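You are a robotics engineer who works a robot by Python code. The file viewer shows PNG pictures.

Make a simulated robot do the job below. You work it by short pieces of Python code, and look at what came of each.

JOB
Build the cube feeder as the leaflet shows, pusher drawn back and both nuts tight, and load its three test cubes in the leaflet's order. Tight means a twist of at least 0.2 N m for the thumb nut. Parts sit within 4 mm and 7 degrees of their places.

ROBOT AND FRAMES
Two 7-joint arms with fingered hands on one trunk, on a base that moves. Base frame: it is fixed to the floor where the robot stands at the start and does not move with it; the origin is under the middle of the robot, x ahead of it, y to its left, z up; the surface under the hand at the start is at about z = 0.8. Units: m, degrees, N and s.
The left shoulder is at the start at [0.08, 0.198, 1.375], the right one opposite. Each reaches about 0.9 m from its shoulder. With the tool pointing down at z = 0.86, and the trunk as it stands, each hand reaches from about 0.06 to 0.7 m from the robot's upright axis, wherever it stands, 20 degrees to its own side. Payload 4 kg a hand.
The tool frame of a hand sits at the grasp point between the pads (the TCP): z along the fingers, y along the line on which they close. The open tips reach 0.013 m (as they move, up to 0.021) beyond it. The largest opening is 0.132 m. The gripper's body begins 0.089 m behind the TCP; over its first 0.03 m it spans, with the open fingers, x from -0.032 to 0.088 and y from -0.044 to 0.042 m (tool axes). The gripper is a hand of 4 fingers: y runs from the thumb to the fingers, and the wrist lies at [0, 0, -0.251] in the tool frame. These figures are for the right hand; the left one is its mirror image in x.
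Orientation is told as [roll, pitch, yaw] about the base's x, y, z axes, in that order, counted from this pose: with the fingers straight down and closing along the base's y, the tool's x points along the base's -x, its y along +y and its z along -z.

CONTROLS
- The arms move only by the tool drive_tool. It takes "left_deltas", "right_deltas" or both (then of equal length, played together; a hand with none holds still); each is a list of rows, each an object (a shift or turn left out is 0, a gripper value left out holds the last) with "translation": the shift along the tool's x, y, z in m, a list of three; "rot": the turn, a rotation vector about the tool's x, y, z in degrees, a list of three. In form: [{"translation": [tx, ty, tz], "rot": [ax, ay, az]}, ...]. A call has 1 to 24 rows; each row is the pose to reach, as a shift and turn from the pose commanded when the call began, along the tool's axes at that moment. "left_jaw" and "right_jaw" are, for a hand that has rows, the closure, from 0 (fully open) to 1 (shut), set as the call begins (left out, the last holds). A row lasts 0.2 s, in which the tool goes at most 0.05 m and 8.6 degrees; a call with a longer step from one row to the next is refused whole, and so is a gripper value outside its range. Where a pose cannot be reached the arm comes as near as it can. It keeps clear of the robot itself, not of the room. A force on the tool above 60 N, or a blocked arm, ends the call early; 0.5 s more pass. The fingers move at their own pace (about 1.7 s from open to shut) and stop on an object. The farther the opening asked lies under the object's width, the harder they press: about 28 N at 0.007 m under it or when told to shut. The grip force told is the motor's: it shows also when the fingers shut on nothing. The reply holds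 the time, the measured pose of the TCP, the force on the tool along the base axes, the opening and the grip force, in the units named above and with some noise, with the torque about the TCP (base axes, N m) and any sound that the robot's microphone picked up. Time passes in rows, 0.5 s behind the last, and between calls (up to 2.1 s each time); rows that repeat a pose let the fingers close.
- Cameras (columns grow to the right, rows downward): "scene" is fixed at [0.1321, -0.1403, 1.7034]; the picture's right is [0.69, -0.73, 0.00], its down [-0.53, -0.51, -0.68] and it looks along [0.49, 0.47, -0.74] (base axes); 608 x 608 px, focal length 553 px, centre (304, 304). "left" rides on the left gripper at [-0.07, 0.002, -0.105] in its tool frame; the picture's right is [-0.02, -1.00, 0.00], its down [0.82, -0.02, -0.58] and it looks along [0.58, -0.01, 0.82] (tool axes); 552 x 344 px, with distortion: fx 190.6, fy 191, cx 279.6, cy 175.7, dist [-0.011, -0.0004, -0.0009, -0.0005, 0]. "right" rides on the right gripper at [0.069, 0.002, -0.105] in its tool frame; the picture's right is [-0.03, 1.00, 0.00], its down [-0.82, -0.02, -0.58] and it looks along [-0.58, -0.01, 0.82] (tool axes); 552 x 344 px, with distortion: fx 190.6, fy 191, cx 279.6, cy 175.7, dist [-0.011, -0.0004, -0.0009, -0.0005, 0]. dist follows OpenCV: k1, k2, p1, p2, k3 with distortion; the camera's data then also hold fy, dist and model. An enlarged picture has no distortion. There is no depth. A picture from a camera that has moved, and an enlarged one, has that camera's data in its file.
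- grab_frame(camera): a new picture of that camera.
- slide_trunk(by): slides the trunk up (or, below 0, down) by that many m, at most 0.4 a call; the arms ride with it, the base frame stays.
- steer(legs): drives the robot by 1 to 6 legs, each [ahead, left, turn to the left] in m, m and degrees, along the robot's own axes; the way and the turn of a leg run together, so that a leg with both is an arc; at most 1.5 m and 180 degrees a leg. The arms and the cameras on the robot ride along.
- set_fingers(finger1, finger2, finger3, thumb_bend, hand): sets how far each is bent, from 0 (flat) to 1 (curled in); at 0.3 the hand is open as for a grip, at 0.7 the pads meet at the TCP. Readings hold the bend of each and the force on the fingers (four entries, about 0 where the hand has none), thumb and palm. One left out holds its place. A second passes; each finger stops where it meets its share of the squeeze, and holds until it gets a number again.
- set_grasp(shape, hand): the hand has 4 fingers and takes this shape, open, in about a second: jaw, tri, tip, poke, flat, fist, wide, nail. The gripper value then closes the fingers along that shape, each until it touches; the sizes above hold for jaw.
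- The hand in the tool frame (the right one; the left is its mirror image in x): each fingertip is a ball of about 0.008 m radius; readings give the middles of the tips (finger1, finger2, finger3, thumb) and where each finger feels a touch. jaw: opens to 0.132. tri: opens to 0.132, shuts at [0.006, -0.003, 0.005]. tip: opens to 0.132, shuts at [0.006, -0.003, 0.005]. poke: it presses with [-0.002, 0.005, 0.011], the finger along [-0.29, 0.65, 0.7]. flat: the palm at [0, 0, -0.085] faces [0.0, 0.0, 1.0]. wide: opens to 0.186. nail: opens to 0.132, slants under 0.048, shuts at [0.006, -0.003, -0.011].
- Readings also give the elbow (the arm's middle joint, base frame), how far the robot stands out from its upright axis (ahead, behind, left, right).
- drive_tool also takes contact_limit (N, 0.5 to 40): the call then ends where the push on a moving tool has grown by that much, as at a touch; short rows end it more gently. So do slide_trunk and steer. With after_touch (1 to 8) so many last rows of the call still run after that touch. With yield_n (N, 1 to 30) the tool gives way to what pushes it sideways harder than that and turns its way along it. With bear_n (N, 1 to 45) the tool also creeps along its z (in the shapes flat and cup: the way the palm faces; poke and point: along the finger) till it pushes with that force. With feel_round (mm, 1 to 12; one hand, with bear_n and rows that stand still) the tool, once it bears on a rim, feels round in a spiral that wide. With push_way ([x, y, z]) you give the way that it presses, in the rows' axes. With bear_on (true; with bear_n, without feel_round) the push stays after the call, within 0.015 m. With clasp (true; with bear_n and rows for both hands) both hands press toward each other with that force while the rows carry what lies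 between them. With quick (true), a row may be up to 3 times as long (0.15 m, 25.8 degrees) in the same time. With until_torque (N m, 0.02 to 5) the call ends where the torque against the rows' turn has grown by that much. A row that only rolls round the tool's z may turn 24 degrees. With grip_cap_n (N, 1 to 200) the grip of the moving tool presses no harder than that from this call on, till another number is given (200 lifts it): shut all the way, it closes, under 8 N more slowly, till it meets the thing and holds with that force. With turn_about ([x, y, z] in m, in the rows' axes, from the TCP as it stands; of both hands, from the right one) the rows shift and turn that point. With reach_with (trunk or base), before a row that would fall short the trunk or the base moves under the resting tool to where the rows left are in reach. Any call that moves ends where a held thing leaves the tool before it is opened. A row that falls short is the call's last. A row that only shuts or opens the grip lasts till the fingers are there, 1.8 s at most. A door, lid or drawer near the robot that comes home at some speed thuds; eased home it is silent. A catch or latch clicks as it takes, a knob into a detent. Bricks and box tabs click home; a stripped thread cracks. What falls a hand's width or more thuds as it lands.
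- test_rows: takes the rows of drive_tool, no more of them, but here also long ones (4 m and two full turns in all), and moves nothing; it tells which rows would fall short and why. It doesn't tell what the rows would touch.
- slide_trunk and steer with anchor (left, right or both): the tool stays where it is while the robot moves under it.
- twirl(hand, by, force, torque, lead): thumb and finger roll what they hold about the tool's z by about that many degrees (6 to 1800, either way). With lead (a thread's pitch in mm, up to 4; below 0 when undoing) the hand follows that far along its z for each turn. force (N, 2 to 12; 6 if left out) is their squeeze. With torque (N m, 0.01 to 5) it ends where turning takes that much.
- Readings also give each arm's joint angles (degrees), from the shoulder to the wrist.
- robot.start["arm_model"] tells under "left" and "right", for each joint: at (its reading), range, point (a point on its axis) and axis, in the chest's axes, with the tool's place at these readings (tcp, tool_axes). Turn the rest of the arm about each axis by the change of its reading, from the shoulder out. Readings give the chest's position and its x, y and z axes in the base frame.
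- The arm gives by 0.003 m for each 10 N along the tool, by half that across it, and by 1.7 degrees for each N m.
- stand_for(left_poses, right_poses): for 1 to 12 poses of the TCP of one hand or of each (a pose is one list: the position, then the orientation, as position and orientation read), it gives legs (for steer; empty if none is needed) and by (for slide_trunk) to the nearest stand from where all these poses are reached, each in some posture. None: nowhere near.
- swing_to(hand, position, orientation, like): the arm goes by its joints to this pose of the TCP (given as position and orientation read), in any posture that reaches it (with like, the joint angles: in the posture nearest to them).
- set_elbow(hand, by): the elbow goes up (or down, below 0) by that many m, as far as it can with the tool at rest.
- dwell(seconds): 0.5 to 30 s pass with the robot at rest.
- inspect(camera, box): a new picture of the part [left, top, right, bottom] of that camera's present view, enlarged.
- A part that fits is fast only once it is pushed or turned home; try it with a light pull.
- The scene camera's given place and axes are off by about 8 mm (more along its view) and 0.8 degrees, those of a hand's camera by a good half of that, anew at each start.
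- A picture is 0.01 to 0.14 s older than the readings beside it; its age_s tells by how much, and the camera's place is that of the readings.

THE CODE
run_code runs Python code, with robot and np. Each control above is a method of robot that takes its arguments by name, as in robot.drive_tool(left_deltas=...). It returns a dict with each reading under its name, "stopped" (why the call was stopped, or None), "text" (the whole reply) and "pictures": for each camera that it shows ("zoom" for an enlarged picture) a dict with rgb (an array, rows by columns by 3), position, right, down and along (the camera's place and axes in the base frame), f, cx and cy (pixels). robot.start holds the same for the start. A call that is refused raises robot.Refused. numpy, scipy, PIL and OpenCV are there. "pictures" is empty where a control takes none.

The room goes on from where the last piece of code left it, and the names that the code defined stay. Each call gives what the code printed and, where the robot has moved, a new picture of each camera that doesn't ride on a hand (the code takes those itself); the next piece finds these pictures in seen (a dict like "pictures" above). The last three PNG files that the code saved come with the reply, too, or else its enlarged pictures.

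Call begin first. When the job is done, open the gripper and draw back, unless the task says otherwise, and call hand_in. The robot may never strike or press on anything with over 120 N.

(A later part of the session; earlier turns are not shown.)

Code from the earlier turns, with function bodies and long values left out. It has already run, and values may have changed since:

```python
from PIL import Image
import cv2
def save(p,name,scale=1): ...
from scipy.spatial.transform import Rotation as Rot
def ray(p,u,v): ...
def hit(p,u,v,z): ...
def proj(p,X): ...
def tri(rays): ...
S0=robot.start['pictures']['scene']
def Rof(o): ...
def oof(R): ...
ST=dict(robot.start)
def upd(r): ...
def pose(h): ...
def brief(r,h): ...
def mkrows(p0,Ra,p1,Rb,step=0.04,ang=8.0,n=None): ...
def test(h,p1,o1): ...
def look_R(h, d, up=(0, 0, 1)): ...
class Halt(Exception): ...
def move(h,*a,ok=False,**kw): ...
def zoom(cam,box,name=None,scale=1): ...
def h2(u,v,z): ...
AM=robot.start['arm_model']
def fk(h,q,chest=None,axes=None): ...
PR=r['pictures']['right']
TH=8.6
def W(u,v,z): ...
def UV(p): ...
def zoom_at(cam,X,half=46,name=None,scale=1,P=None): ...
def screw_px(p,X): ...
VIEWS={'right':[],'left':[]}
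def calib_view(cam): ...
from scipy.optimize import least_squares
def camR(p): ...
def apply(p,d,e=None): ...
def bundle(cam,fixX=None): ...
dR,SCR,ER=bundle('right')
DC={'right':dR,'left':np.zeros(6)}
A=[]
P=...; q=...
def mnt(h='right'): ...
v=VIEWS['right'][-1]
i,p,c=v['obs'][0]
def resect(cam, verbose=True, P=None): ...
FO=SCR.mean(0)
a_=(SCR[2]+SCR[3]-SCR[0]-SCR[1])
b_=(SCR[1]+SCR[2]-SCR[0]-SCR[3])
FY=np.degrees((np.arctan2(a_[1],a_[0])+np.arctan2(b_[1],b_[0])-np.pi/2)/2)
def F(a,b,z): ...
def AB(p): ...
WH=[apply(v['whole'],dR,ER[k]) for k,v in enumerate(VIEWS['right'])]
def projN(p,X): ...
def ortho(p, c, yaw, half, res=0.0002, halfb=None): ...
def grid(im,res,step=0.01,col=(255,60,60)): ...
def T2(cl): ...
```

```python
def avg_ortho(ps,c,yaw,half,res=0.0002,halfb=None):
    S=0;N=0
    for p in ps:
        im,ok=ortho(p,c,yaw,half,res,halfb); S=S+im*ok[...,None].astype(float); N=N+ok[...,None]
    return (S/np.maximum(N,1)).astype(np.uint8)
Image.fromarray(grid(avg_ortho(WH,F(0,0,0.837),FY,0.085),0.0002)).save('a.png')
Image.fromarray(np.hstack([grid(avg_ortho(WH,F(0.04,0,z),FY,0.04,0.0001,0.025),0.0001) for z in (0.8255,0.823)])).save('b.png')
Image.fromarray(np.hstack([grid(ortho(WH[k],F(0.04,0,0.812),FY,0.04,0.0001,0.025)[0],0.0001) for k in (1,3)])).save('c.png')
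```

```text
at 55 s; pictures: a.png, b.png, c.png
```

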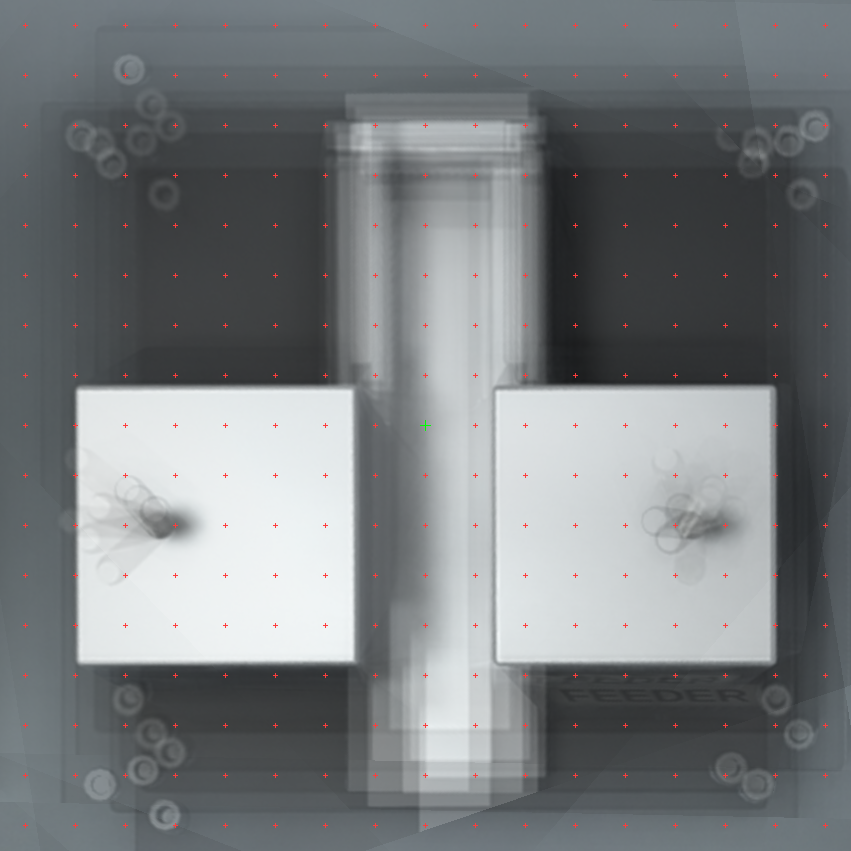

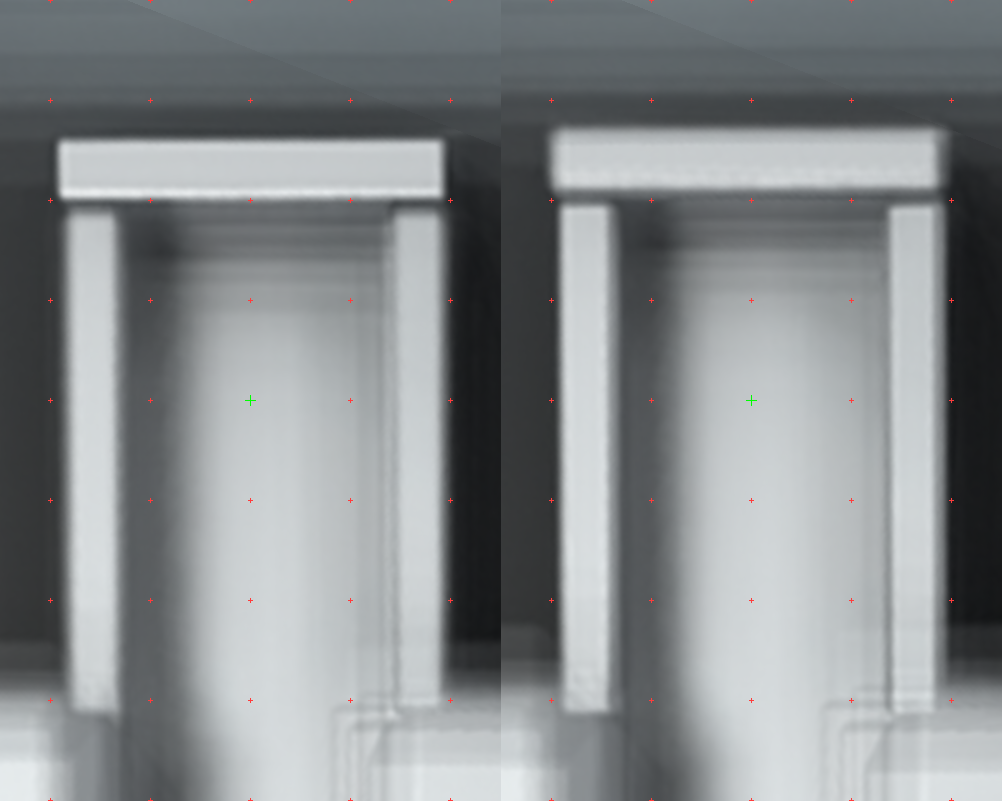

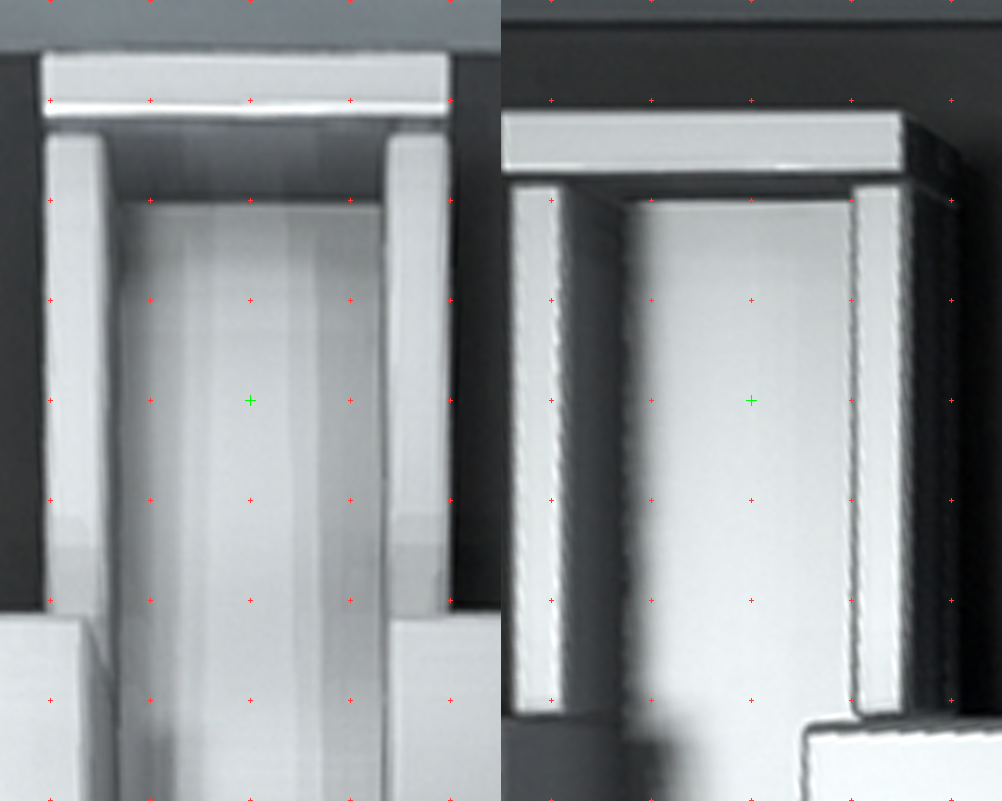

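```python
PRc=apply(PR,dR)
X,e=tri([ray(PRc,906/2,564/2),ray(S0,307,281)]); print('vac top right',UV(X),e)
print('vac front right',UV(hit(PRc,750/2,90/2,0.8)),'back right',UV(hit(PRc,699/2,318/2,0.8)))
print('rear rail',UV(hit(PRc,550/2,481/2,0.8)))
def grab(cam): return apply(robot.grab_frame(camera=cam)['pictures'][cam],DC[cam])
def zc(cam,X,half=46,P=None):
    if P is None: P=grab(cam)
    return apply(zoom_at(cam,X,half,P=P),DC[cam])
# commanded-pose tracking
CMD={h:pose(h) for h in('left','right')}
def sync(h,g=1.0):
    p,R=pose(h); p0,Ra=CMD[h]
    CMD[h]=(p0+g*(p-p0), Ra@Rot.from_rotvec(g*Rot.from_matrix(Ra.T@R).as_rotvec()).as_matrix())
def move(h,p1=None,o1=None,jaw=None,step=0.04,ang=8.0,hold=1,quiet=False,ok=False,g=0.25,n=None,**kw):
    p0,Ra=CMD[h]
    p1=p0 if p1 is None else np.array(p1,float)
    Rb=Ra if o1 is None else (Rof(o1) if np.ndim(o1)==1 else o1)
    while True:
        p0,Ra=CMD[h]
        rows=mkrows(p0,Ra,p1,Rb,step,ang,n)
        more=len(rows)+hold>24
        if more: rows=rows[:min(24,len(rows)-1)]
        else: rows=rows+[rows[-1]]*hold
        a={h+'_deltas':rows}; a.update(kw)
        if jaw is not None: a[h+'_jaw']=jaw
        r=upd(robot.drive_tool(**a))
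        bad=('out of reach' in r['text']) or bool(r['stopped'])
        CMD[h]=(p0+Ra@np.array(rows[-1]['translation']),Ra@Rot.from_rotvec(rows[-1]['rot'],degrees=True).as_matrix())
        if bad or 'bear_n' in kw or 'yield_n' in kw or np.linalg.norm(CMD[h][0]-pose(h)[0])>0.006: sync(h)
        else: sync(h,g)
        if not more or bad: break
    if not quiet or bad: brief(r,h)
    if bad and not ok: raise Halt('move failed')
    return r
def can(h,p1,o1):
    p0,Ra=CMD[h]; Rb=Rof(o1) if np.ndim(o1)==1 else o1
    t=robot.test_rows(**{h+'_deltas':mkrows(p0,Ra,p1,Rb,n=10)})
    if 'every row' not in t['text']: print('NO:',t['text']); return False
    return True
def go(h,p1,o1=None,**kw):
    if o1 is None: o1=CMD[h][1]
    if not can(h,p1,o1): raise Halt('not in reach')
    return move(h,p1,o1,**kw)
PARTS=dict(mag=W(0.80,-0.09,0.83),white=W(0.897,-0.089,0.812),nut2=W(0.66,-0.147,0.81),pusher=W(0.838,0.294,0.815),black=W(0.771,0.218,0.812),yellow=W(0.751,0.393,0.812),nut1=W(0.90,0.388,0.81))
SV={k:[] for k in PARTS}
def survey(cam,names):
    P=grab(cam)
    for n in names: SV[n].append(zc(cam,PARTS[n],70 if n=='mag' else 46,P))
    return P
go('right',W(0.70,-0.09,0.98),(0,0,TH),hold=2); P=survey('right',['mag','white','nut2'])
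go('right',W(0.76,-0.12,1.0),(0,0,TH+70),hold=2); P=survey('right',['mag','white','nut2'])
def mont(ps,name,cols=2,scale=1):
    ims=[(p['rgb'] if isinstance(p,dict) else p) for p in ps]; H=max(i.shape[0] for i in ims); Wd=max(i.shape[1] for i in ims)
    ims=[np.pad(i,((0,H-i.shape[0]),(0,Wd-i.shape[1]),(0,0))) for i in ims]
    while len(ims)%cols: ims.append(ims[0]*0)
    M=np.vstack([np.hstack(ims[i:i+cols]) for i in range(0,len(ims),cols)]); save({'rgb':M},name,scale); return H,Wd
print(mont(SV['mag']+SV['white']+SV['nut2'],'a.png')); save(P,'b.png',2)
```

```text
vac top right [0.629  0.2017 1.0682] [np.float64(0.0032748722831711296), np.float64(0.0032748722831713105)]
vac front right [0.4878 0.2166 0.8   ] back right [0.6798 0.2163 0.8   ]
rear rail [0.9465 0.0559 0.8   ]
right t 56.6 stop None pos [0.7057, 0.0155, 0.9815] ori [0.0, -0.1, 8.9] F [-1.4, 0.1, -0.2] M [-0.02, -0.01, -0.02] w 0.1317 g 0.0
    right joints allow a turn about the tool's z of: [150.0, -220.0]
right t 58.9 stop None pos [0.7716, -0.0049, 0.9997] ori [-0.1, -0.2, 78.7] F [-0.2, 0.8, -0.3] M [-0.02, 0.02, 0.01] w 0.1317 g 0.1
    right joints allow a turn about the tool's z of: [220.0, -150.0]
(347, 552)
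at 59 s; pictures: scene, a.png, b.png
```

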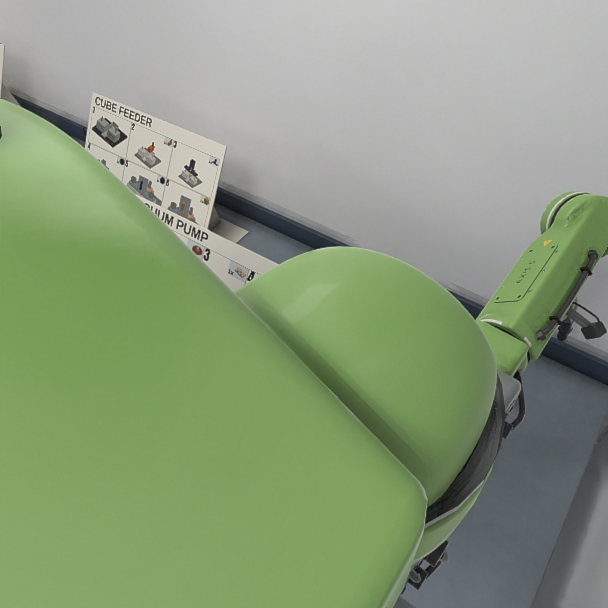

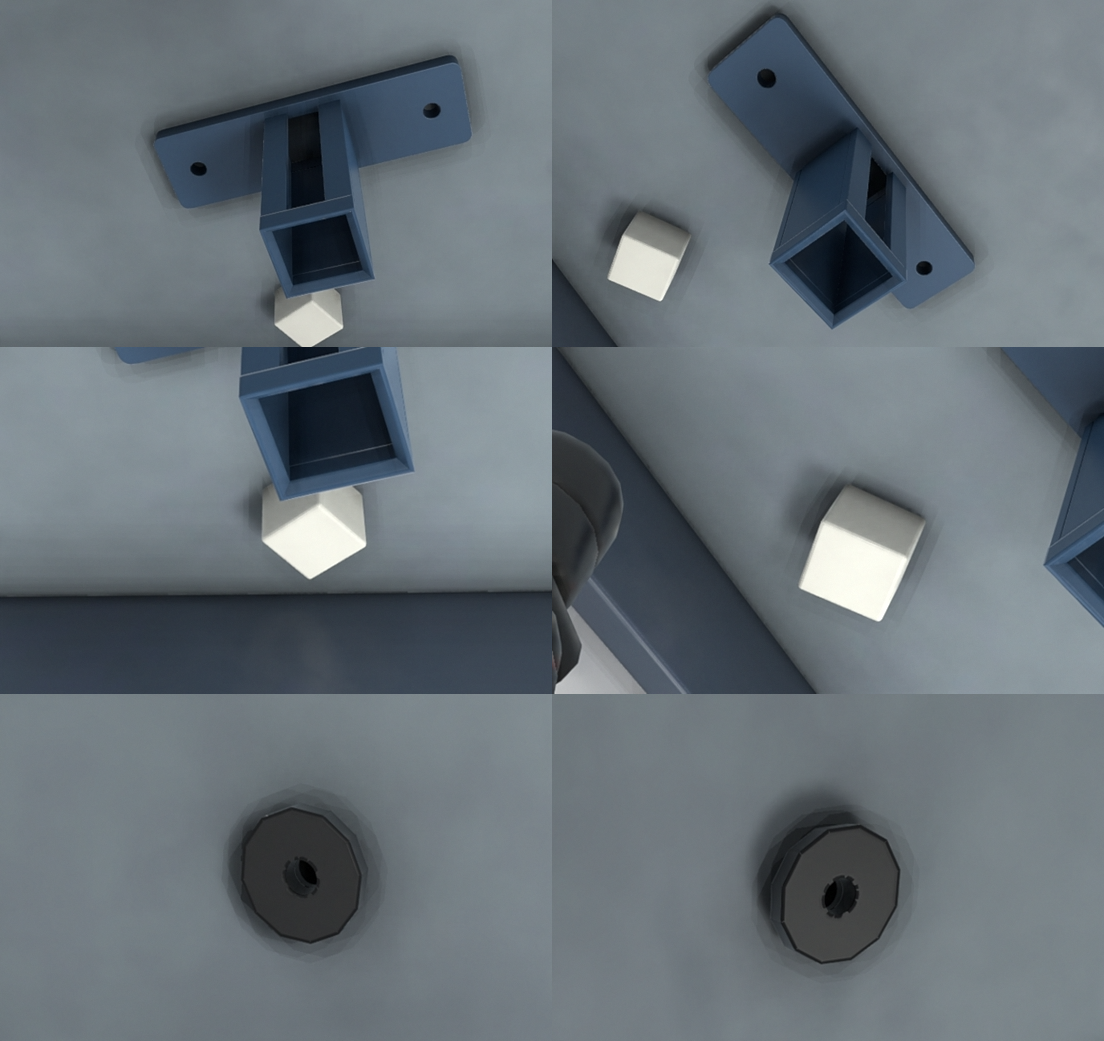

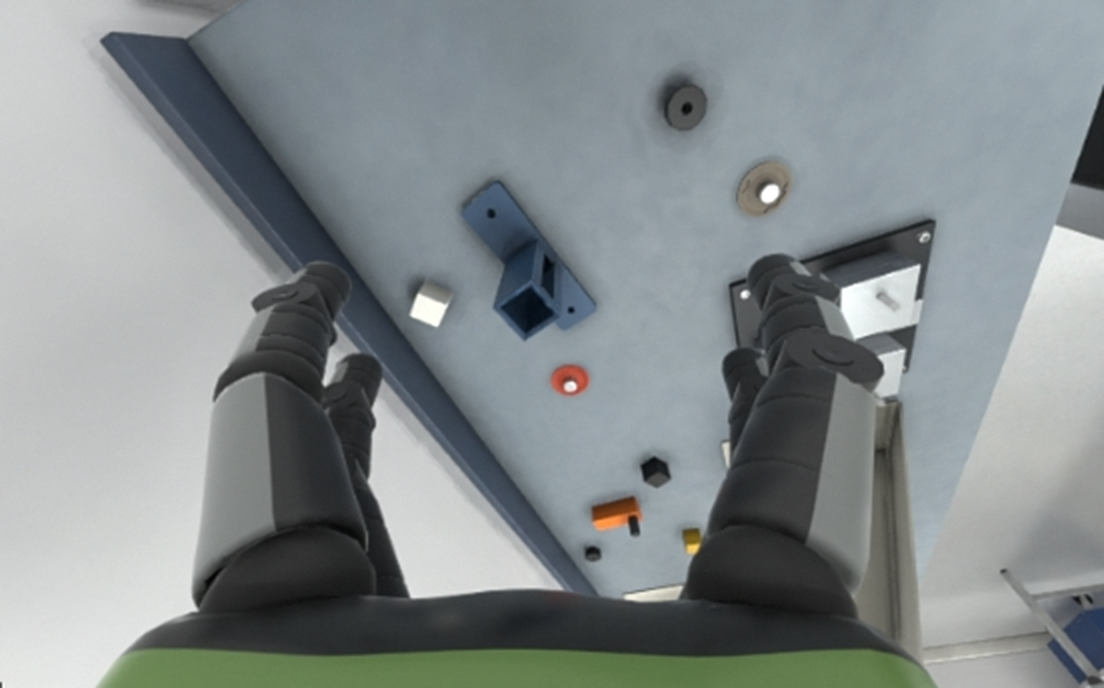

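```python
def T(ps,cl,cols=2,H=347,Wd=552,sc=1):
    rs=[]
    for u,v in cl:
        u/=sc;v/=sc; k=int(v//H)*cols+int(u//Wd); rs.append(ray(ps[k],u%Wd,v%H))
    X,e=tri(rs); return X,np.round(np.array(e)*1e3,1)
ps=SV['mag']+SV['white']+SV['nut2']
pts=dict(holeR=[(198.5,169),(766.5,78)],holeL=[(431.5,110),(924.5,268)],tFR=[(261,231),(846,211)],tFL=[(354,209),(906,277)],tBL=[(374,278),(833,328)],tBR=[(287,297),(770,263)],
 plBR=[(186,206),(710,76)],plFL=[(459,64),(972,267)],
 w1=[(321,510),(906,559)],w2=[(366,544),(880,622)],w3=[(310,579),(799,589)],w4=[(263,540),(824,524)],nut2=[(301,876),(841,897)])
M={}
for n,c in pts.items():
    X,e=T(ps,c); M[n]=X; print(n,UV(X),e)
print(np.linalg.norm(M['holeR']-M['holeL']),[np.linalg.norm(M[a]-M[b]) for a,b in[('tFR','tFL'),('tFL','tBL'),('tBL','tBR'),('tBR','tFR'),('w1','w2'),('w2','w3'),('w3','w4'),('w4','w1')]])
print('nut dia',np.linalg.norm(hit(ps[4],292,808-694,M['nut2'][2])-hit(ps[4],311,942-694,M['nut2'][2])))
P=survey('right',['pusher','black','yellow','nut1'])
print(ST['right_joint angles'],ST['chest position'])
go('right',W(0.765,0.05,0.99),(0,0,TH+70),hold=2); P=survey('right',['pusher','black','yellow','nut1'])
print(ST['right_joint angles'],ST['chest position'])
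mont(SV['pusher']+SV['black']+SV['yellow']+SV['nut1'],'a.png'); save(P,'b.png',2)
```

```text
holeR [ 0.8112 -0.1263  0.8083] [0.7 0.7]
holeL [ 0.7829 -0.0247  0.8084] [0.6 0.6]
tFR [ 0.7857 -0.0955  0.8864] [0.7 0.7]
tFL [ 0.7773 -0.0642  0.8848] [1.4 1.4]
tBL [ 0.8083 -0.0553  0.8859] [0.6 0.6]
tBR [ 0.8174 -0.0869  0.8856] [0.7 0.7]
plBR [ 0.8321 -0.1343  0.8071] [1.2 1.2]
plFL [ 0.7632 -0.0149  0.8047] [0.9 0.9]
w1 [ 0.8765 -0.0754  0.8268] [1.5 1.5]
w2 [ 0.895  -0.0599  0.8246] [0.5 0.5]
w3 [ 0.9103 -0.0781  0.8253] [0.6 0.6]
w4 [ 0.8918 -0.0933  0.8254] [0.5 0.5]
nut2 [ 0.6603 -0.1415  0.8159] [0.4 0.4]
0.1054708275340244 [np.float64(0.032374166552148004), np.float64(0.03231628830348405), np.float64(0.032843091684303306), np.float64(0.032816863696280896), np.float64(0.02417559775650625), np.float64(0.023832275460746635), np.float64(0.023933548741926894), np.float64(0.023614461517142457)]
nut dia 0.02541795649439351
[3.8, 13.0, 61.9, 27.6, 134.4, 128.0, -29.5] [0.1484, 0.1353, 1.3934]
right t 60.6 stop None pos [0.7494, 0.1613, 0.9891] ori [0.2, -0.2, 78.3] F [-0.3, 0.2, 0.2] M [0.01, 0.0, -0.01] w 0.1317 g 0.2
    right joints allow a turn about the tool's z of: [190.0, -170.0]
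[-14.5, 20.2, 52.1, 28.3, 136.2, 125.3, -9.3] [0.1477, 0.1349, 1.3955]
at 61 s; pictures: scene, a.png, b.png
```

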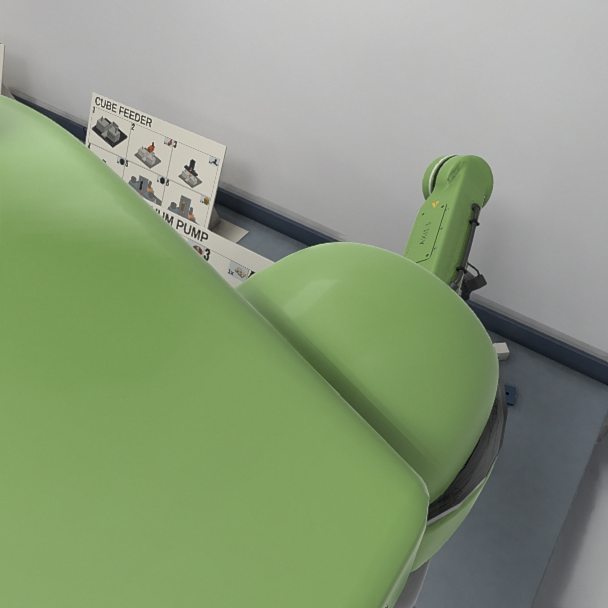

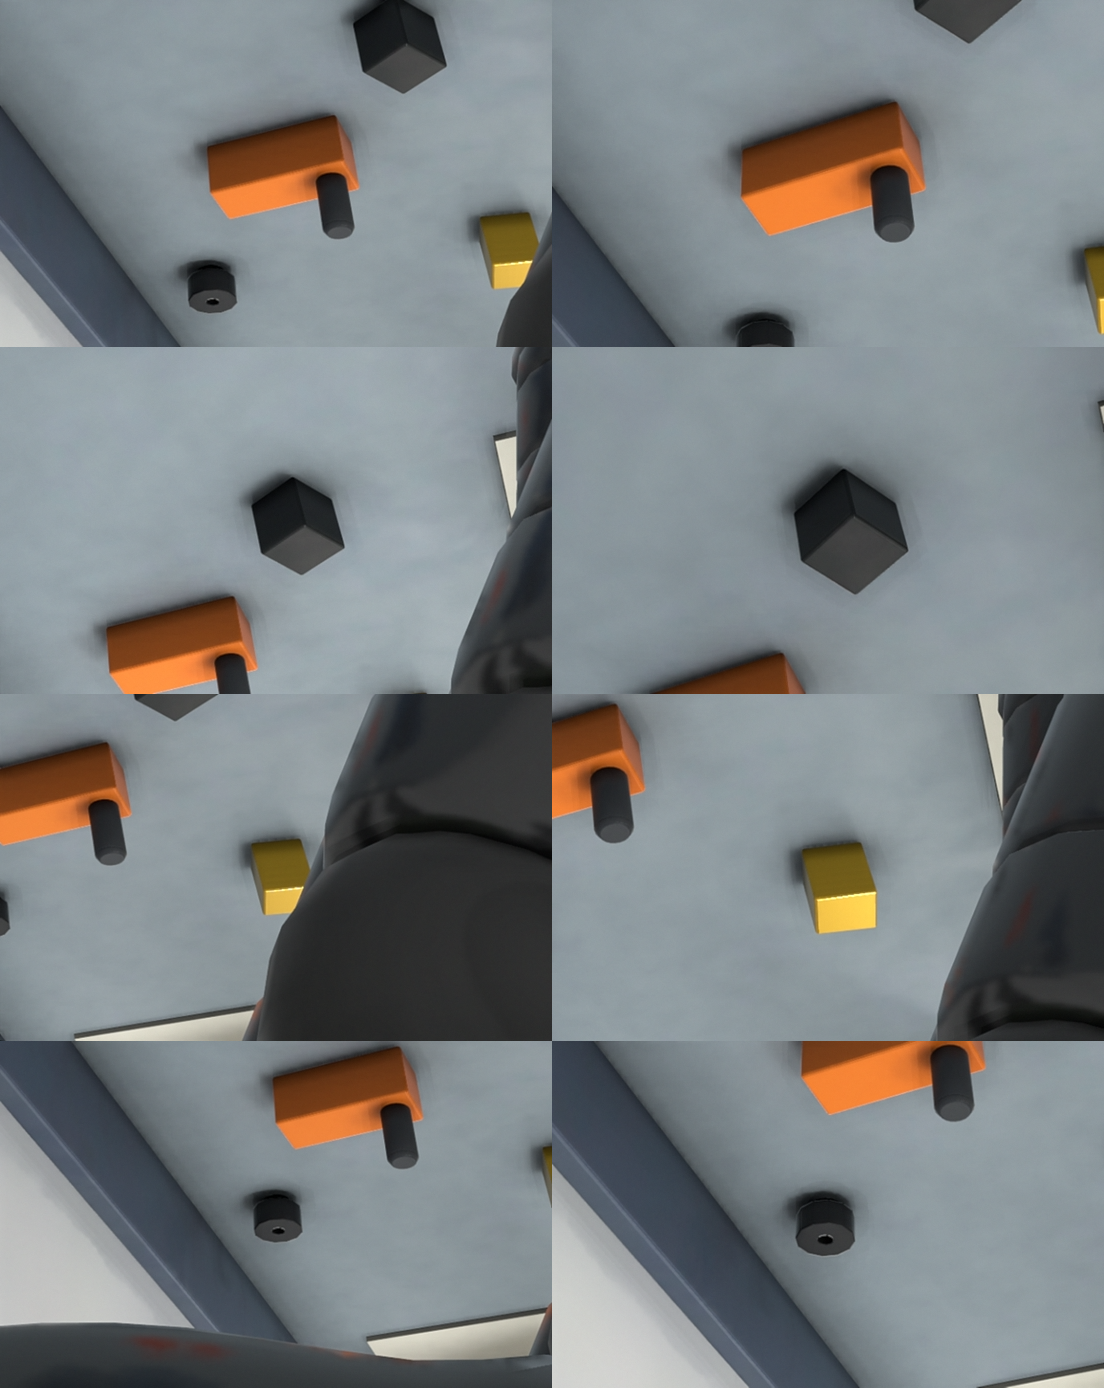

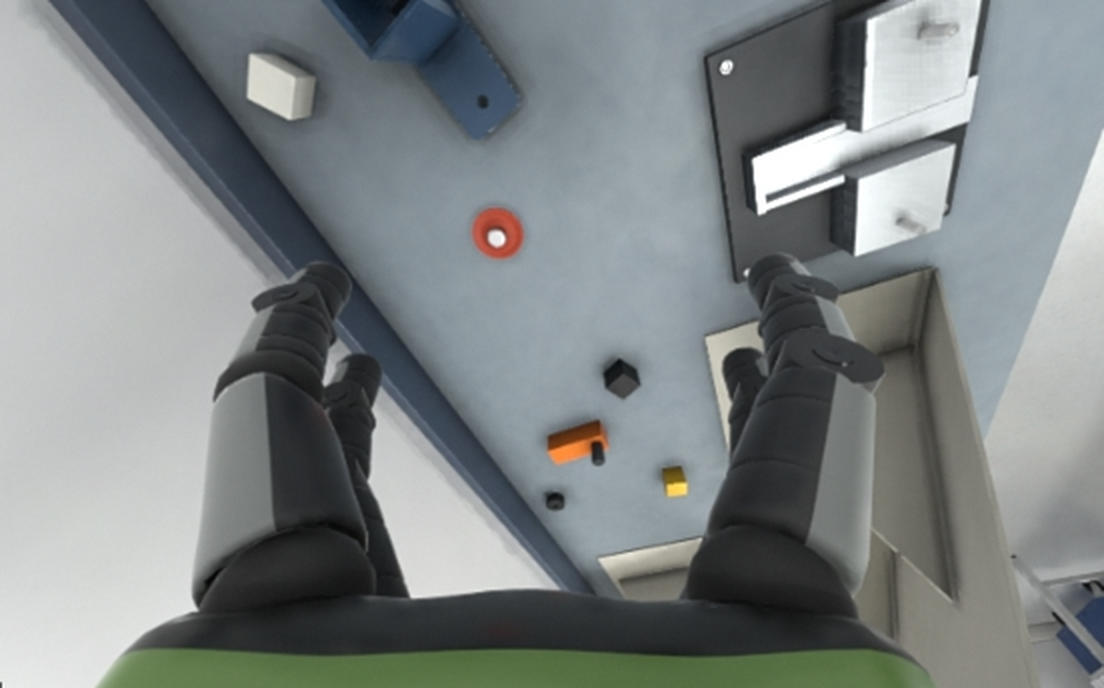

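```python
go('right',W(0.70,0.03,0.99),(0,0,TH+70),quiet=True)
ims=[]
for sh in('tip','nail','tri'):
    r=upd(robot.set_grasp(shape=sh,hand='right'))
    print(sh,r['right_width'],r['right_bend'],r['right_fingertips'])
    for j in((0.6,0.8,0.95) if sh!='tri' else (0.8,)):
        r=move('right',jaw=j,quiet=True,hold=3); print('  ',j,r['right_width'],r['right_bend'],r['right_fingertips'])
        if j==0.8 or (sh=='nail' and j==0.6): ims.append(grab('right'))
    r=move('right',jaw=0.5,quiet=True,hold=1)
mont(ims,'a.png')
```

```text
tip 0.1317 [0.3, 0.3, 0.3, 0.3] [[0.0184, 0.0745, 0.0049], [-0.0178, 0.0745, 0.0046], [-0.0183, -0.0731, 0.0051], [0.018, -0.0735, 0.0044]]
   0.6 0.0527 [0.54, 0.54, 0.54, 0.54] [[0.018, 0.0341, 0.0046], [-0.0179, 0.0336, 0.0046], [-0.018, -0.0347, 0.0055], [0.0173, -0.034, 0.0054]]
   0.8 0.0257 [0.62, 0.62, 0.62, 0.62] [[0.0179, 0.0212, 0.0057], [-0.0185, 0.021, 0.005], [-0.0173, -0.021, 0.005], [0.0181, -0.0218, 0.0052]]
   0.95 0.0064 [0.68, 0.68, 0.68, 0.68] [[0.0182, 0.0108, 0.0062], [-0.0179, 0.0114, 0.0057], [-0.0178, -0.0107, 0.0052], [0.0182, -0.0114, 0.0046]]
nail 0.1267 [0.31, 0.31, 0.31, 0.32] [[0.0176, 0.0729, 0.0062], [-0.0184, 0.0733, 0.005], [-0.0178, -0.0734, 0.0056], [0.0179, -0.0733, 0.0062]]
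   0.6 0.0521 [0.57, 0.57, 0.57, 0.4] [[0.0175, 0.0339, -0.0079], [-0.0178, 0.0341, -0.0073], [-0.0175, -0.0341, -0.0064], [0.0182, -0.0345, -0.0079]]
   0.8 0.0256 [0.67, 0.67, 0.67, 0.51] [[0.0182, 0.0199, -0.011], [-0.0174, 0.0205, -0.0107], [-0.0181, -0.0206, -0.0109], [0.0177, -0.021, -0.0107]]
   0.95 0.0064 [0.73, 0.73, 0.73, 0.59] [[0.0177, 0.0109, -0.0117], [-0.0178, 0.0118, -0.0106], [-0.018, -0.0111, -0.0111], [0.018, -0.01, -0.011]]
tri 0.1252 [0.3, 0.3, 0.3, 0.32] [[0.0186, 0.0732, 0.0073], [-0.0185, 0.0741, 0.0052], [-0.0175, -0.0736, 0.0048], [0.0182, -0.0721, 0.0059]]
   0.8 0.0257 [0.62, 0.62, 0.62, 0.62] [[0.0175, 0.0211, 0.0056], [-0.018, 0.0214, 0.005], [-0.0186, -0.0209, 0.005], [0.0177, -0.0207, 0.0062]]
at 84 s; pictures: scene, a.png
```

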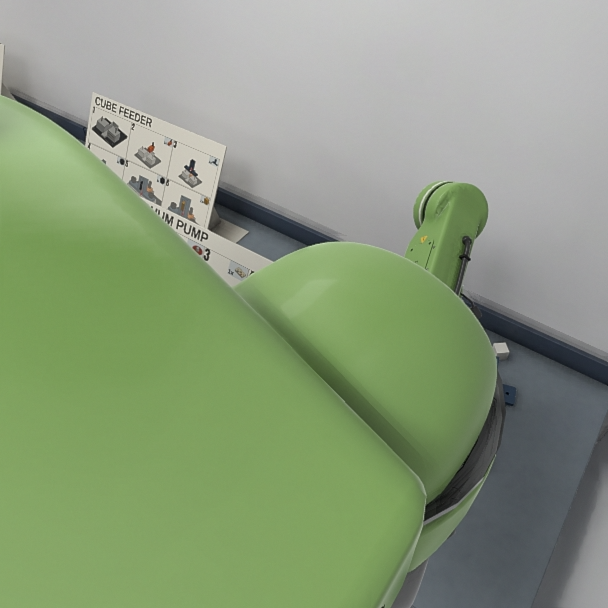

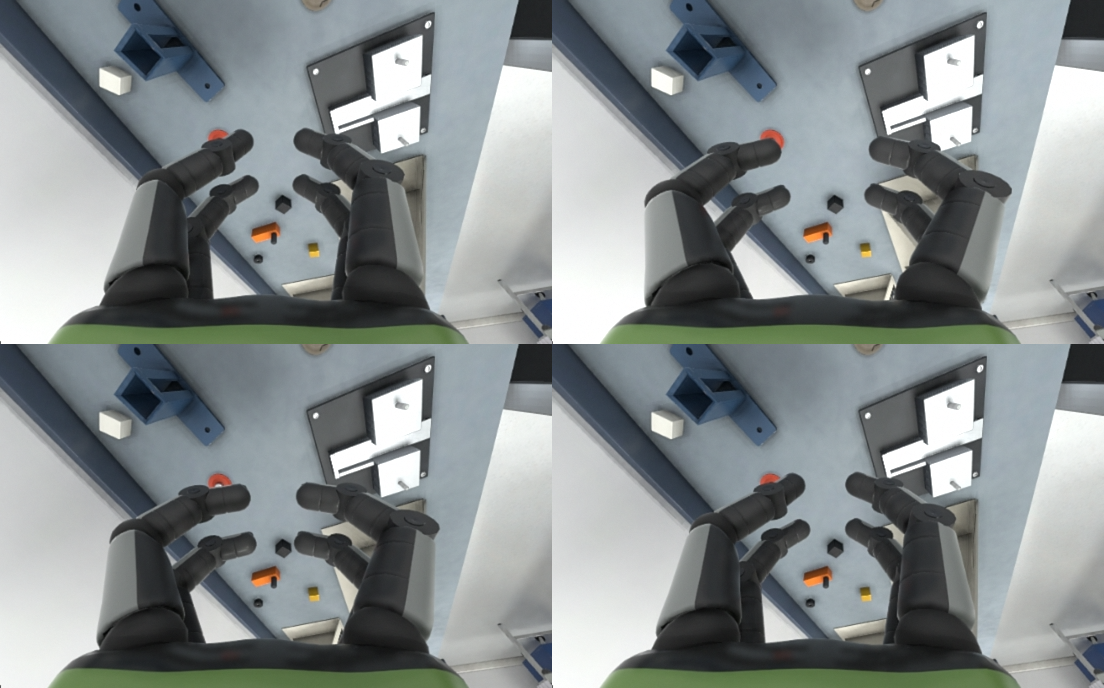

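```python
ps=SV['pusher']+SV['black']+SV['yellow']+SV['nut1']
for n,c in dict(knobtop=[(339,232),(894,231)],pFL=[(229,218),(769,235)],pFR=[(210,191),(741,196)],pRL=[(359,189),(926,188)],pRR=[(341,161),(905,149)],black=[(303,550),(855,555)],yellow=[(288,901),(846,912)],nut1=[(278,1230),(826,1239)]).items():
    X,e=T(ps,c); M[n]=X; print(n,UV(X),e)
# obstacle cloud
def slab(u0,z0,u1,z1,v0,v1,n=20,m=30):
    return np.array([W(u0+(u1-u0)*s,v,z0+(z1-z0)*s) for s in np.linspace(0,1,n) for v in np.linspace(v0,v1,m)])
OBS=np.vstack([slab(0.488,0.8,0.629,1.07,0.205,0.635),slab(0.68,0.8,0.58,0.97,0.21,0.63),slab(0.72,0.8,0.87,1.06,0.575,1.02),slab(0.91,0.8,0.82,0.97,0.575,1.02)])
def segd(a,b,Pts):
    d=b-a; t=np.clip((Pts-a)@d/max(d@d,1e-9),0,1); return np.linalg.norm(Pts-a-t[:,None]*d,axis=1).min()
def clear(h,q=None,chest=None,axes=None):
    q=ST[h+'_joint angles'] if q is None else q
    pts,t,R=fk(h,q,chest,axes); sg=1 if h=='right' else -1
    cam=t+R@np.array([sg*0.075,0,-0.112])
    caps=[(pts[1],pts[2],0.065),(pts[2],pts[3],0.065),(pts[3],pts[4],0.06),(pts[4],pts[5],0.06),(pts[5],t-0.1*R[:,2],0.058),(cam,cam+1e-4,0.035),(t-0.1*R[:,2],t-0.04*R[:,2],0.062)]
    c=[segd(a,b,OBS)-r for a,b,r in caps]
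    wall=min(0.965-max(UV(a)[0],UV(b)[0])-r for a,b,r in caps); wr=min(min(UV(a)[1],UV(b)[1])+0.338-r for a,b,r in caps)
    return np.round(c,3),round(wall,3),round(wr,3)
def ik(h,p,R,chest,axes,q0,w=0.002):
    lo,hi=np.array(AM[h]['range']).T
    def res(q):
        _,t,Rt=fk(h,q,chest,axes); return np.r_[(t-p)*1000,Rot.from_matrix(Rt@R.T).as_rotvec(degrees=True),(q-q0)[:6]*w]
    s=least_squares(res,np.clip(q0,lo+1,hi-1),bounds=(lo,hi),max_nfev=100); return s.x,np.linalg.norm(s.fun[:6])
def stand(u,v,hd,z):
    c,s=np.cos(np.radians(TH+hd)),np.sin(np.radians(TH+hd)); return W(u,v,z),np.array([[c,s,0],[-s,c,0],[0,0,1]])
q0=np.array(ST['right_joint angles']); print(clear('right'),UV(ST['chest position']))
for nm,tp,yaw in [('pusher',W(0.815,0.295-0.0,0.85),TH+90),('black',W(0.77,0.22,0.82),TH+60),('yellow',W(0.75,0.39,0.82),TH+90),('nut1',W(0.895,0.39,0.82),TH+90)]:
  for st in [(0.30,0.15,10,1.40),(0.33,0.12,25,1.40),(0.36,0.12,30,1.40),(0.36,0.08,35,1.43)]:
    C,Ax=stand(*st); q,e=ik('right',tp,Rof([0,0,yaw]),C,Ax,q0); print(nm,st,q.round(0),round(e,1),clear('right',q,C,Ax))
```

```text
knobtop [0.8136 0.2945 0.8472] [1. 1.]
pFL [0.8661 0.31   0.8226] [1. 1.]
pFR [0.8674 0.2859 0.8222] [1.1 1.1]
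pRL [0.8029 0.305  0.8239] [0.7 0.7]
pRR [0.8055 0.2875 0.8195] [0.2 0.2]
black [0.7644 0.2269 0.8226] [0.8 0.8]
yellow [0.7494 0.4096 0.8226] [0.7 0.7]
nut1 [0.9026 0.3979 0.8143] [1.1 1.1]
(array([0.445, 0.295, 0.224, 0.188, 0.134, 0.219, 0.129]), np.float64(0.203), np.float64(0.184)) [0.1678 0.1105 1.3955]
pusher (0.3, 0.15, 10, 1.4) [-29.  22.  33.  26. 150.  99.   9.] 0.0 (array([0.247, 0.088, 0.016, 0.015, 0.128, 0.164, 0.1  ]), np.float64(0.088), np.float64(0.241))
pusher (0.33, 0.12, 25, 1.4) [-19.   2.  49.  36. 147. 105.  11.] 0.0 (array([0.248, 0.086, 0.019, 0.018, 0.128, 0.164, 0.1  ]), np.float64(0.088), np.float64(0.246))
pusher (0.36, 0.12, 30, 1.4) [-17. -10.  56.  43. 146. 108.  12.] 0.0 (array([0.249, 0.088, 0.024, 0.022, 0.128, 0.164, 0.1  ]), np.float64(0.088), np.float64(0.24))
pusher (0.36, 0.08, 35, 1.43) [-15.  -4.  49.  38. 149. 101.  19.] 0.0 (array([0.266, 0.107, 0.042, 0.04 , 0.128, 0.164, 0.1  ]), np.float64(0.088), np.float64(0.227))
black (0.3, 0.15, 10, 1.4) [-25.  -2.  48.  38. 149. 101.  34.] 0.0 (array([0.301, 0.136, 0.05 , 0.01 , 0.081, 0.09 , 0.046]), np.float64(0.133), np.float64(0.237))
black (0.33, 0.12, 25, 1.4) [-16. -19.  56.  49. 148. 104.  38.] 0.0 (array([0.303, 0.146, 0.062, 0.021, 0.081, 0.09 , 0.046]), np.float64(0.133), np.float64(0.211))
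black (0.36, 0.12, 30, 1.4) [-14. -29.  59.  56. 147. 105.  41.] 0.0 (array([0.301, 0.151, 0.069, 0.027, 0.081, 0.09 , 0.046]), np.float64(0.133), np.float64(0.204))
black (0.36, 0.08, 35, 1.43) [-13. -24.  55.  51. 150.  98.  48.] 0.0 (array([0.318, 0.163, 0.081, 0.036, 0.081, 0.09 , 0.046]), np.float64(0.133), np.float64(0.186))
yellow (0.3, 0.15, 10, 1.4) [-41.  38.  14.  21. 155.  87.  26.] 0.0 (array([ 0.229,  0.075,  0.002, -0.006,  0.063,  0.092,  0.029]), np.float64(0.153), np.float64(0.241))
yellow (0.33, 0.12, 25, 1.4) [-33.  16.  35.  28. 151.  95.  29.] 0.0 (array([ 0.217,  0.052, -0.019, -0.02 ,  0.063,  0.092,  0.029]), np.float64(0.153), np.float64(0.246))
yellow (0.36, 0.12, 30, 1.4) [-31.   4.  44.  34. 150.  99.  31.] 0.0 (array([ 0.214,  0.046, -0.023, -0.023,  0.063,  0.092,  0.029]), np.float64(0.153), np.float64(0.26))
yellow (0.36, 0.08, 35, 1.43) [-29.  14.  33.  28. 153.  90.  37.] 0.0 (array([0.229, 0.067, 0.001, 0.001, 0.063, 0.092, 0.029]), np.float64(0.153), np.float64(0.235))
nut1 (0.3, 0.15, 10, 1.4) [-32.  58. -12.  19. 164.  53.  29.] 21.1 (array([0.236, 0.092, 0.033, 0.033, 0.136, 0.18 , 0.135]), np.float64(0.023), np.float64(0.241))
nut1 (0.33, 0.12, 25, 1.4) [-20.  59. -12.  19. 160.  71.  26.] 6.3 (array([0.215, 0.105, 0.081, 0.081, 0.139, 0.207, 0.127]), np.float64(0.012), np.float64(0.246))
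nut1 (0.36, 0.12, 30, 1.4) [-18.  42.  10.  20. 155.  86.  23.] 0.0 (array([0.182, 0.088, 0.083, 0.088, 0.129, 0.217, 0.124]), np.float64(0.008), np.float64(0.26))
nut1 (0.36, 0.08, 35, 1.43) [-15.  56. -12.  19. 161.  69.  31.] 4.2 (array([0.234, 0.131, 0.106, 0.106, 0.137, 0.211, 0.126]), np.float64(0.01), np.float64(0.235))
at 84 s; pictures: none, as the robot has not moved
```

```python
upd(robot.set_grasp(shape='jaw',hand='right'))
sync('left'); sync('right')
PL2=grab('left'); save(PL2,'a.png',2)
pz=apply(zoom('left',[290,0,552,190]),DC['left']); save(pz,'b.png',2)
print(ST['robot x, y, heading'])
```

```text
[0.1439, 0.1364, 8.7]
at 85 s; pictures: scene, a.png, b.png
```

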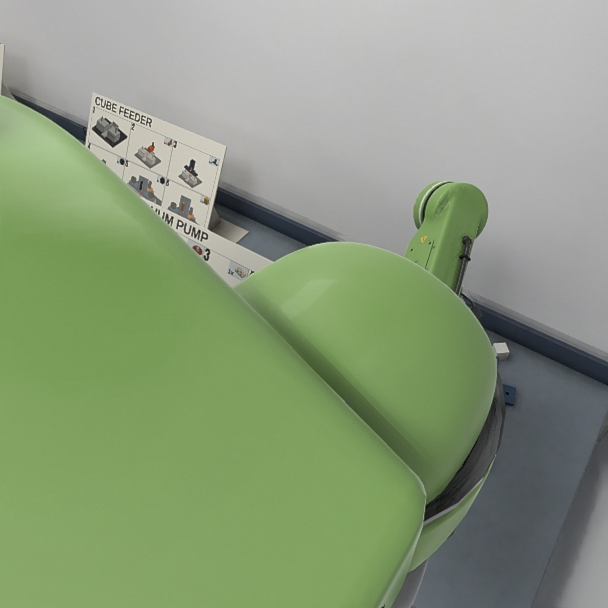

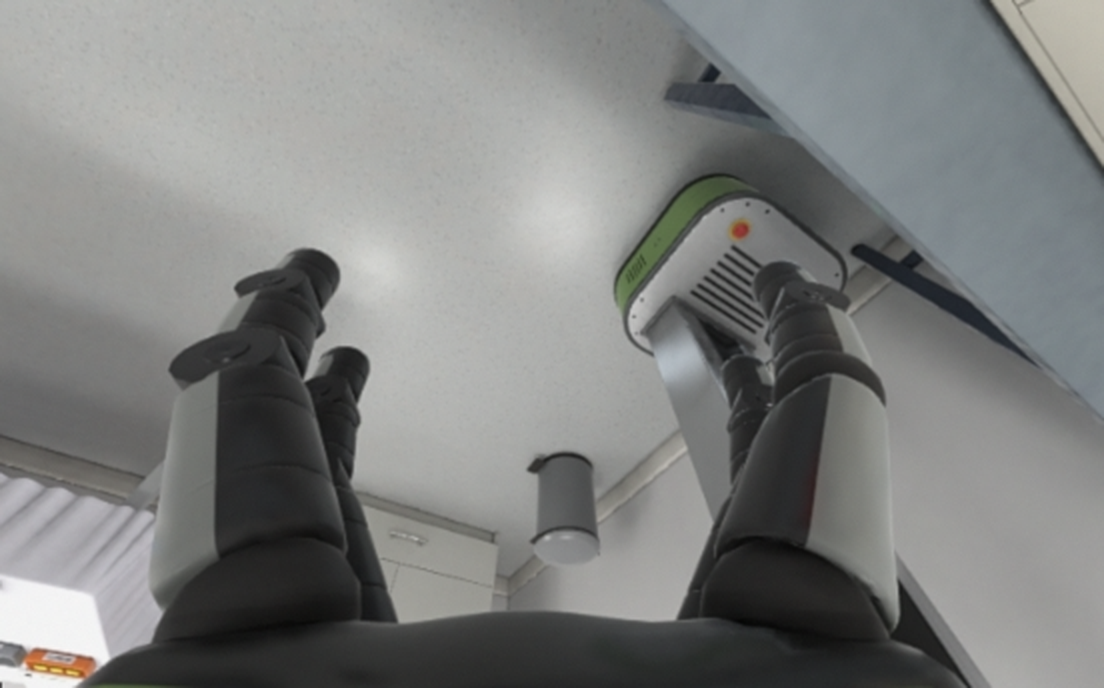

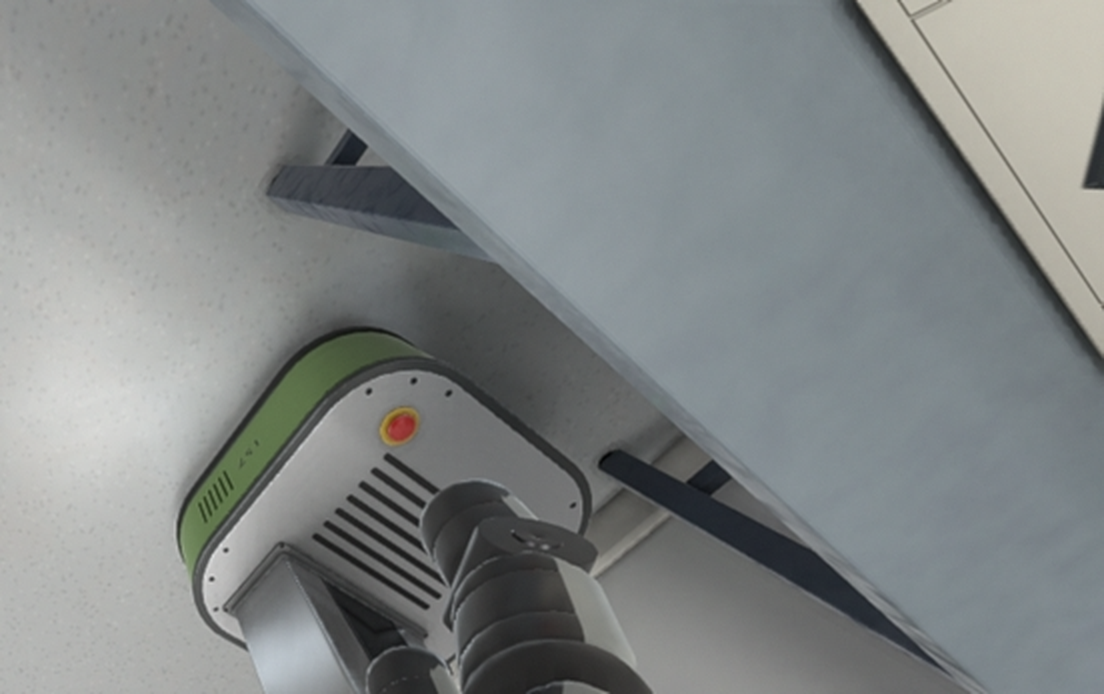

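```python
def RB(p):
    x,y,hd=ST['robot x, y, heading']; c,s=np.cos(np.radians(hd)),np.sin(np.radians(hd)); d=p[:2]-[x,y]; return np.array([d[0]*c+d[1]*s,-d[0]*s+d[1]*c,p[2]])
for z in(0.18,0.2,0.22):
    print(z,[RB(hit(pz,u/2,v/2,z)).round(3)[:2] for u,v in[(270,465),(400,358),(500,405),(585,480),(588,520),(192,585),(283,541),(425,632)]])
print('leg L',[UV(hit(pz,u/2,v/2,0)).round(3) for u,v in[(268,193),(284,166),(275,205)]])
print('leg R',[UV(hit(pz,u/2,v/2,0)).round(3) for u,v in[(600,462),(613,451)]])
print('edge',[UV(hit(pz,u/2,v/2,0.8)).round(3) for u,v in[(240,0),(980,690)]])
```

```text
0.18 [array([0.009, 0.2  ]), array([0.204, 0.153]), array([ 0.232, -0.006]), array([ 0.226, -0.196]), array([ 0.19 , -0.255]), array([-0.203,  0.176]), array([-0.071,  0.106]), array([-0.075, -0.206])]
0.2 [array([0.013, 0.209]), array([0.203, 0.163]), array([0.231, 0.008]), array([ 0.225, -0.178]), array([ 0.189, -0.236]), array([-0.195,  0.185]), array([-0.066,  0.117]), array([-0.07 , -0.188])]
0.22 [array([0.016, 0.219]), array([0.202, 0.173]), array([0.229, 0.022]), array([ 0.223, -0.16 ]), array([ 0.189, -0.217]), array([-0.187,  0.195]), array([-0.06 ,  0.128]), array([-0.065, -0.17 ])]
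leg L [array([0.43 , 0.486, 0.   ]), array([0.464, 0.488, 0.   ]), array([0.425, 0.469, 0.   ])]
leg R [array([ 0.435, -0.236,  0.   ]), array([ 0.458, -0.237,  0.   ])]
edge [array([0.385, 0.702, 0.8  ]), array([0.383, 0.175, 0.8  ])]
at 85 s; pictures: none, as the robot has not moved
```

```python
def basefree(u,v,hd):
    c,s=np.cos(np.radians(hd)),abs(np.sin(np.radians(hd))); e=0.145*c+0.15*s+0.08
    return min(v-e+0.236,0.445-v-e), 0.385-(u-0.06*c+0.15*s)
def evalstand(h,st,targets,qs):
    C,Ax=stand(*st); out=[]
    for tp,R in targets:
        for q0 in qs:
            q,e=ik(h,tp,R,C,Ax,np.array(q0,float)); c,w,wr=clear(h,q,C,Ax); out.append((e,c.min(),w,wr))
    out=np.array(out); return out[:,0].max().round(1),out[:,1].min(),out[:,2].min(),out[:,3].min()
QS=[(-15,20,50,28,140,120,0),(-15,-10,30,80,140,120,0)]
tg=[(W(0.8136,0.3125,z),Rof([0,0,TH+90])) for z in(0.835,0.90)]
for st in [(0.33,0.10,10,1.42),(0.35,0.09,10,1.42),(0.36,0.07,5,1.42),(0.36,0.08,12,1.42),(0.34,0.09,20,1.42),(0.32,0.10,25,1.42),(0.38,0.05,0,1.42)]:
    print(st,np.round(basefree(*st[:3]),3),evalstand('right',st,tg,QS))
```

```text
(0.33, 0.1, 10, 1.42) [0.087 0.088] (np.float64(0.0), np.float64(0.032), np.float64(0.089), np.float64(0.191))
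(0.35, 0.09, 10, 1.42) [0.077 0.068] (np.float64(0.0), np.float64(0.033), np.float64(0.089), np.float64(0.181))
(0.36, 0.07, 5, 1.42) [0.068 0.072] (np.float64(1.8), np.float64(0.06), np.float64(0.089), np.float64(0.152))
(0.36, 0.08, 12, 1.42) [0.063 0.053] (np.float64(0.0), np.float64(0.034), np.float64(0.089), np.float64(0.175))
(0.34, 0.09, 20, 1.42) [0.058 0.05 ] (np.float64(0.0), np.float64(0.02), np.float64(0.089), np.float64(0.203))
(0.32, 0.1, 25, 1.42) [0.061 0.056] (np.float64(0.0), np.float64(0.01), np.float64(0.089), np.float64(0.226))
(0.38, 0.05, 0, 1.42) [0.061 0.065] (np.float64(6.3), np.float64(0.057), np.float64(0.089), np.float64(0.125))
at 85 s; pictures: none, as the robot has not moved
```

```python
def where():
    x,y,hd=ST['robot x, y, heading']; p=UV([x,y,ST['chest position'][2]]); return np.r_[p[:2],hd-TH,p[2]]
def after_base(r):
    upd(r); sync('left'); sync('right')
    print('stand',where().round(3),'stop',r['stopped'],[l for l in r['text'].split('\n') if ':' not in l or 'sound' in l or 'bump' in l])
    if r['stopped']: raise Halt('base stopped')
def drive_to(u,v,hd,turn_first=False,**kw):
    x,y,h0=ST['robot x, y, heading']; d=W(u,v,0)[:2]-[x,y]; dh=hd+TH-h0
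    hh=h0+dh if turn_first else h0; c,s=np.cos(np.radians(hh)),np.sin(np.radians(hh))
    legs=[[float(d[0]*c+d[1]*s),float(-d[0]*s+d[1]*c),0.0]] if np.linalg.norm(d)>0.004 else []
    if abs(dh)>0.5: legs=([[0,0,float(dh)]]+legs) if turn_first else (legs+[[0,0,float(dh)]])
    if legs: after_base(robot.steer(legs=legs,contact_limit=15,**kw))
def trunk_to(z,**kw):
    dz=z-ST['chest position'][2]; dz=min(dz,ST['trunk travel left (down, up)'][1]-0.002)
    if abs(dz)>0.003: after_base(robot.slide_trunk(by=float(dz),**kw))
go('right',W(0.60,0.04,0.98),(0,0,TH+90),jaw=0.6)
trunk_to(1.425)
drive_to(0.36,0.07,7)
print(UV(pose('right')[0]),ST['right_orientation'],ST['right_joint angles'],clear('right'),clear('left'))
P=grab('right'); save(P,'a.png',2); save(grab('left'),'b.png',2)
```

```text
right t 86.3 stop None pos [0.5901, 0.1308, 0.9791] ori [-0.1, 0.3, 98.9] F [-0.1, -0.3, 0.2] M [0.0, 0.04, 0.01] w 0.0705 g 0.1
    right joints allow a turn about the tool's z of: [220.0, -140.0]
stand [0.163 0.113 0.1   1.423] stop None []
stand [0.359 0.066 7.1   1.423] stop None []
[0.8017 0.0522 1.0084] [-0.3, 0.3, 105.7] [-20.1, -29.6, 84.3, 51.5, 129.5, 134.7, -30.4] (array([0.415, 0.272, 0.217, 0.207, 0.176, 0.261, 0.169]), np.float64(0.101), np.float64(0.116)) (array([0.225, 0.19 , 0.195, 0.199, 0.174, 0.159, 0.142]), np.float64(0.477), np.float64(0.471))
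at 93 s; pictures: scene, a.png, b.png
```

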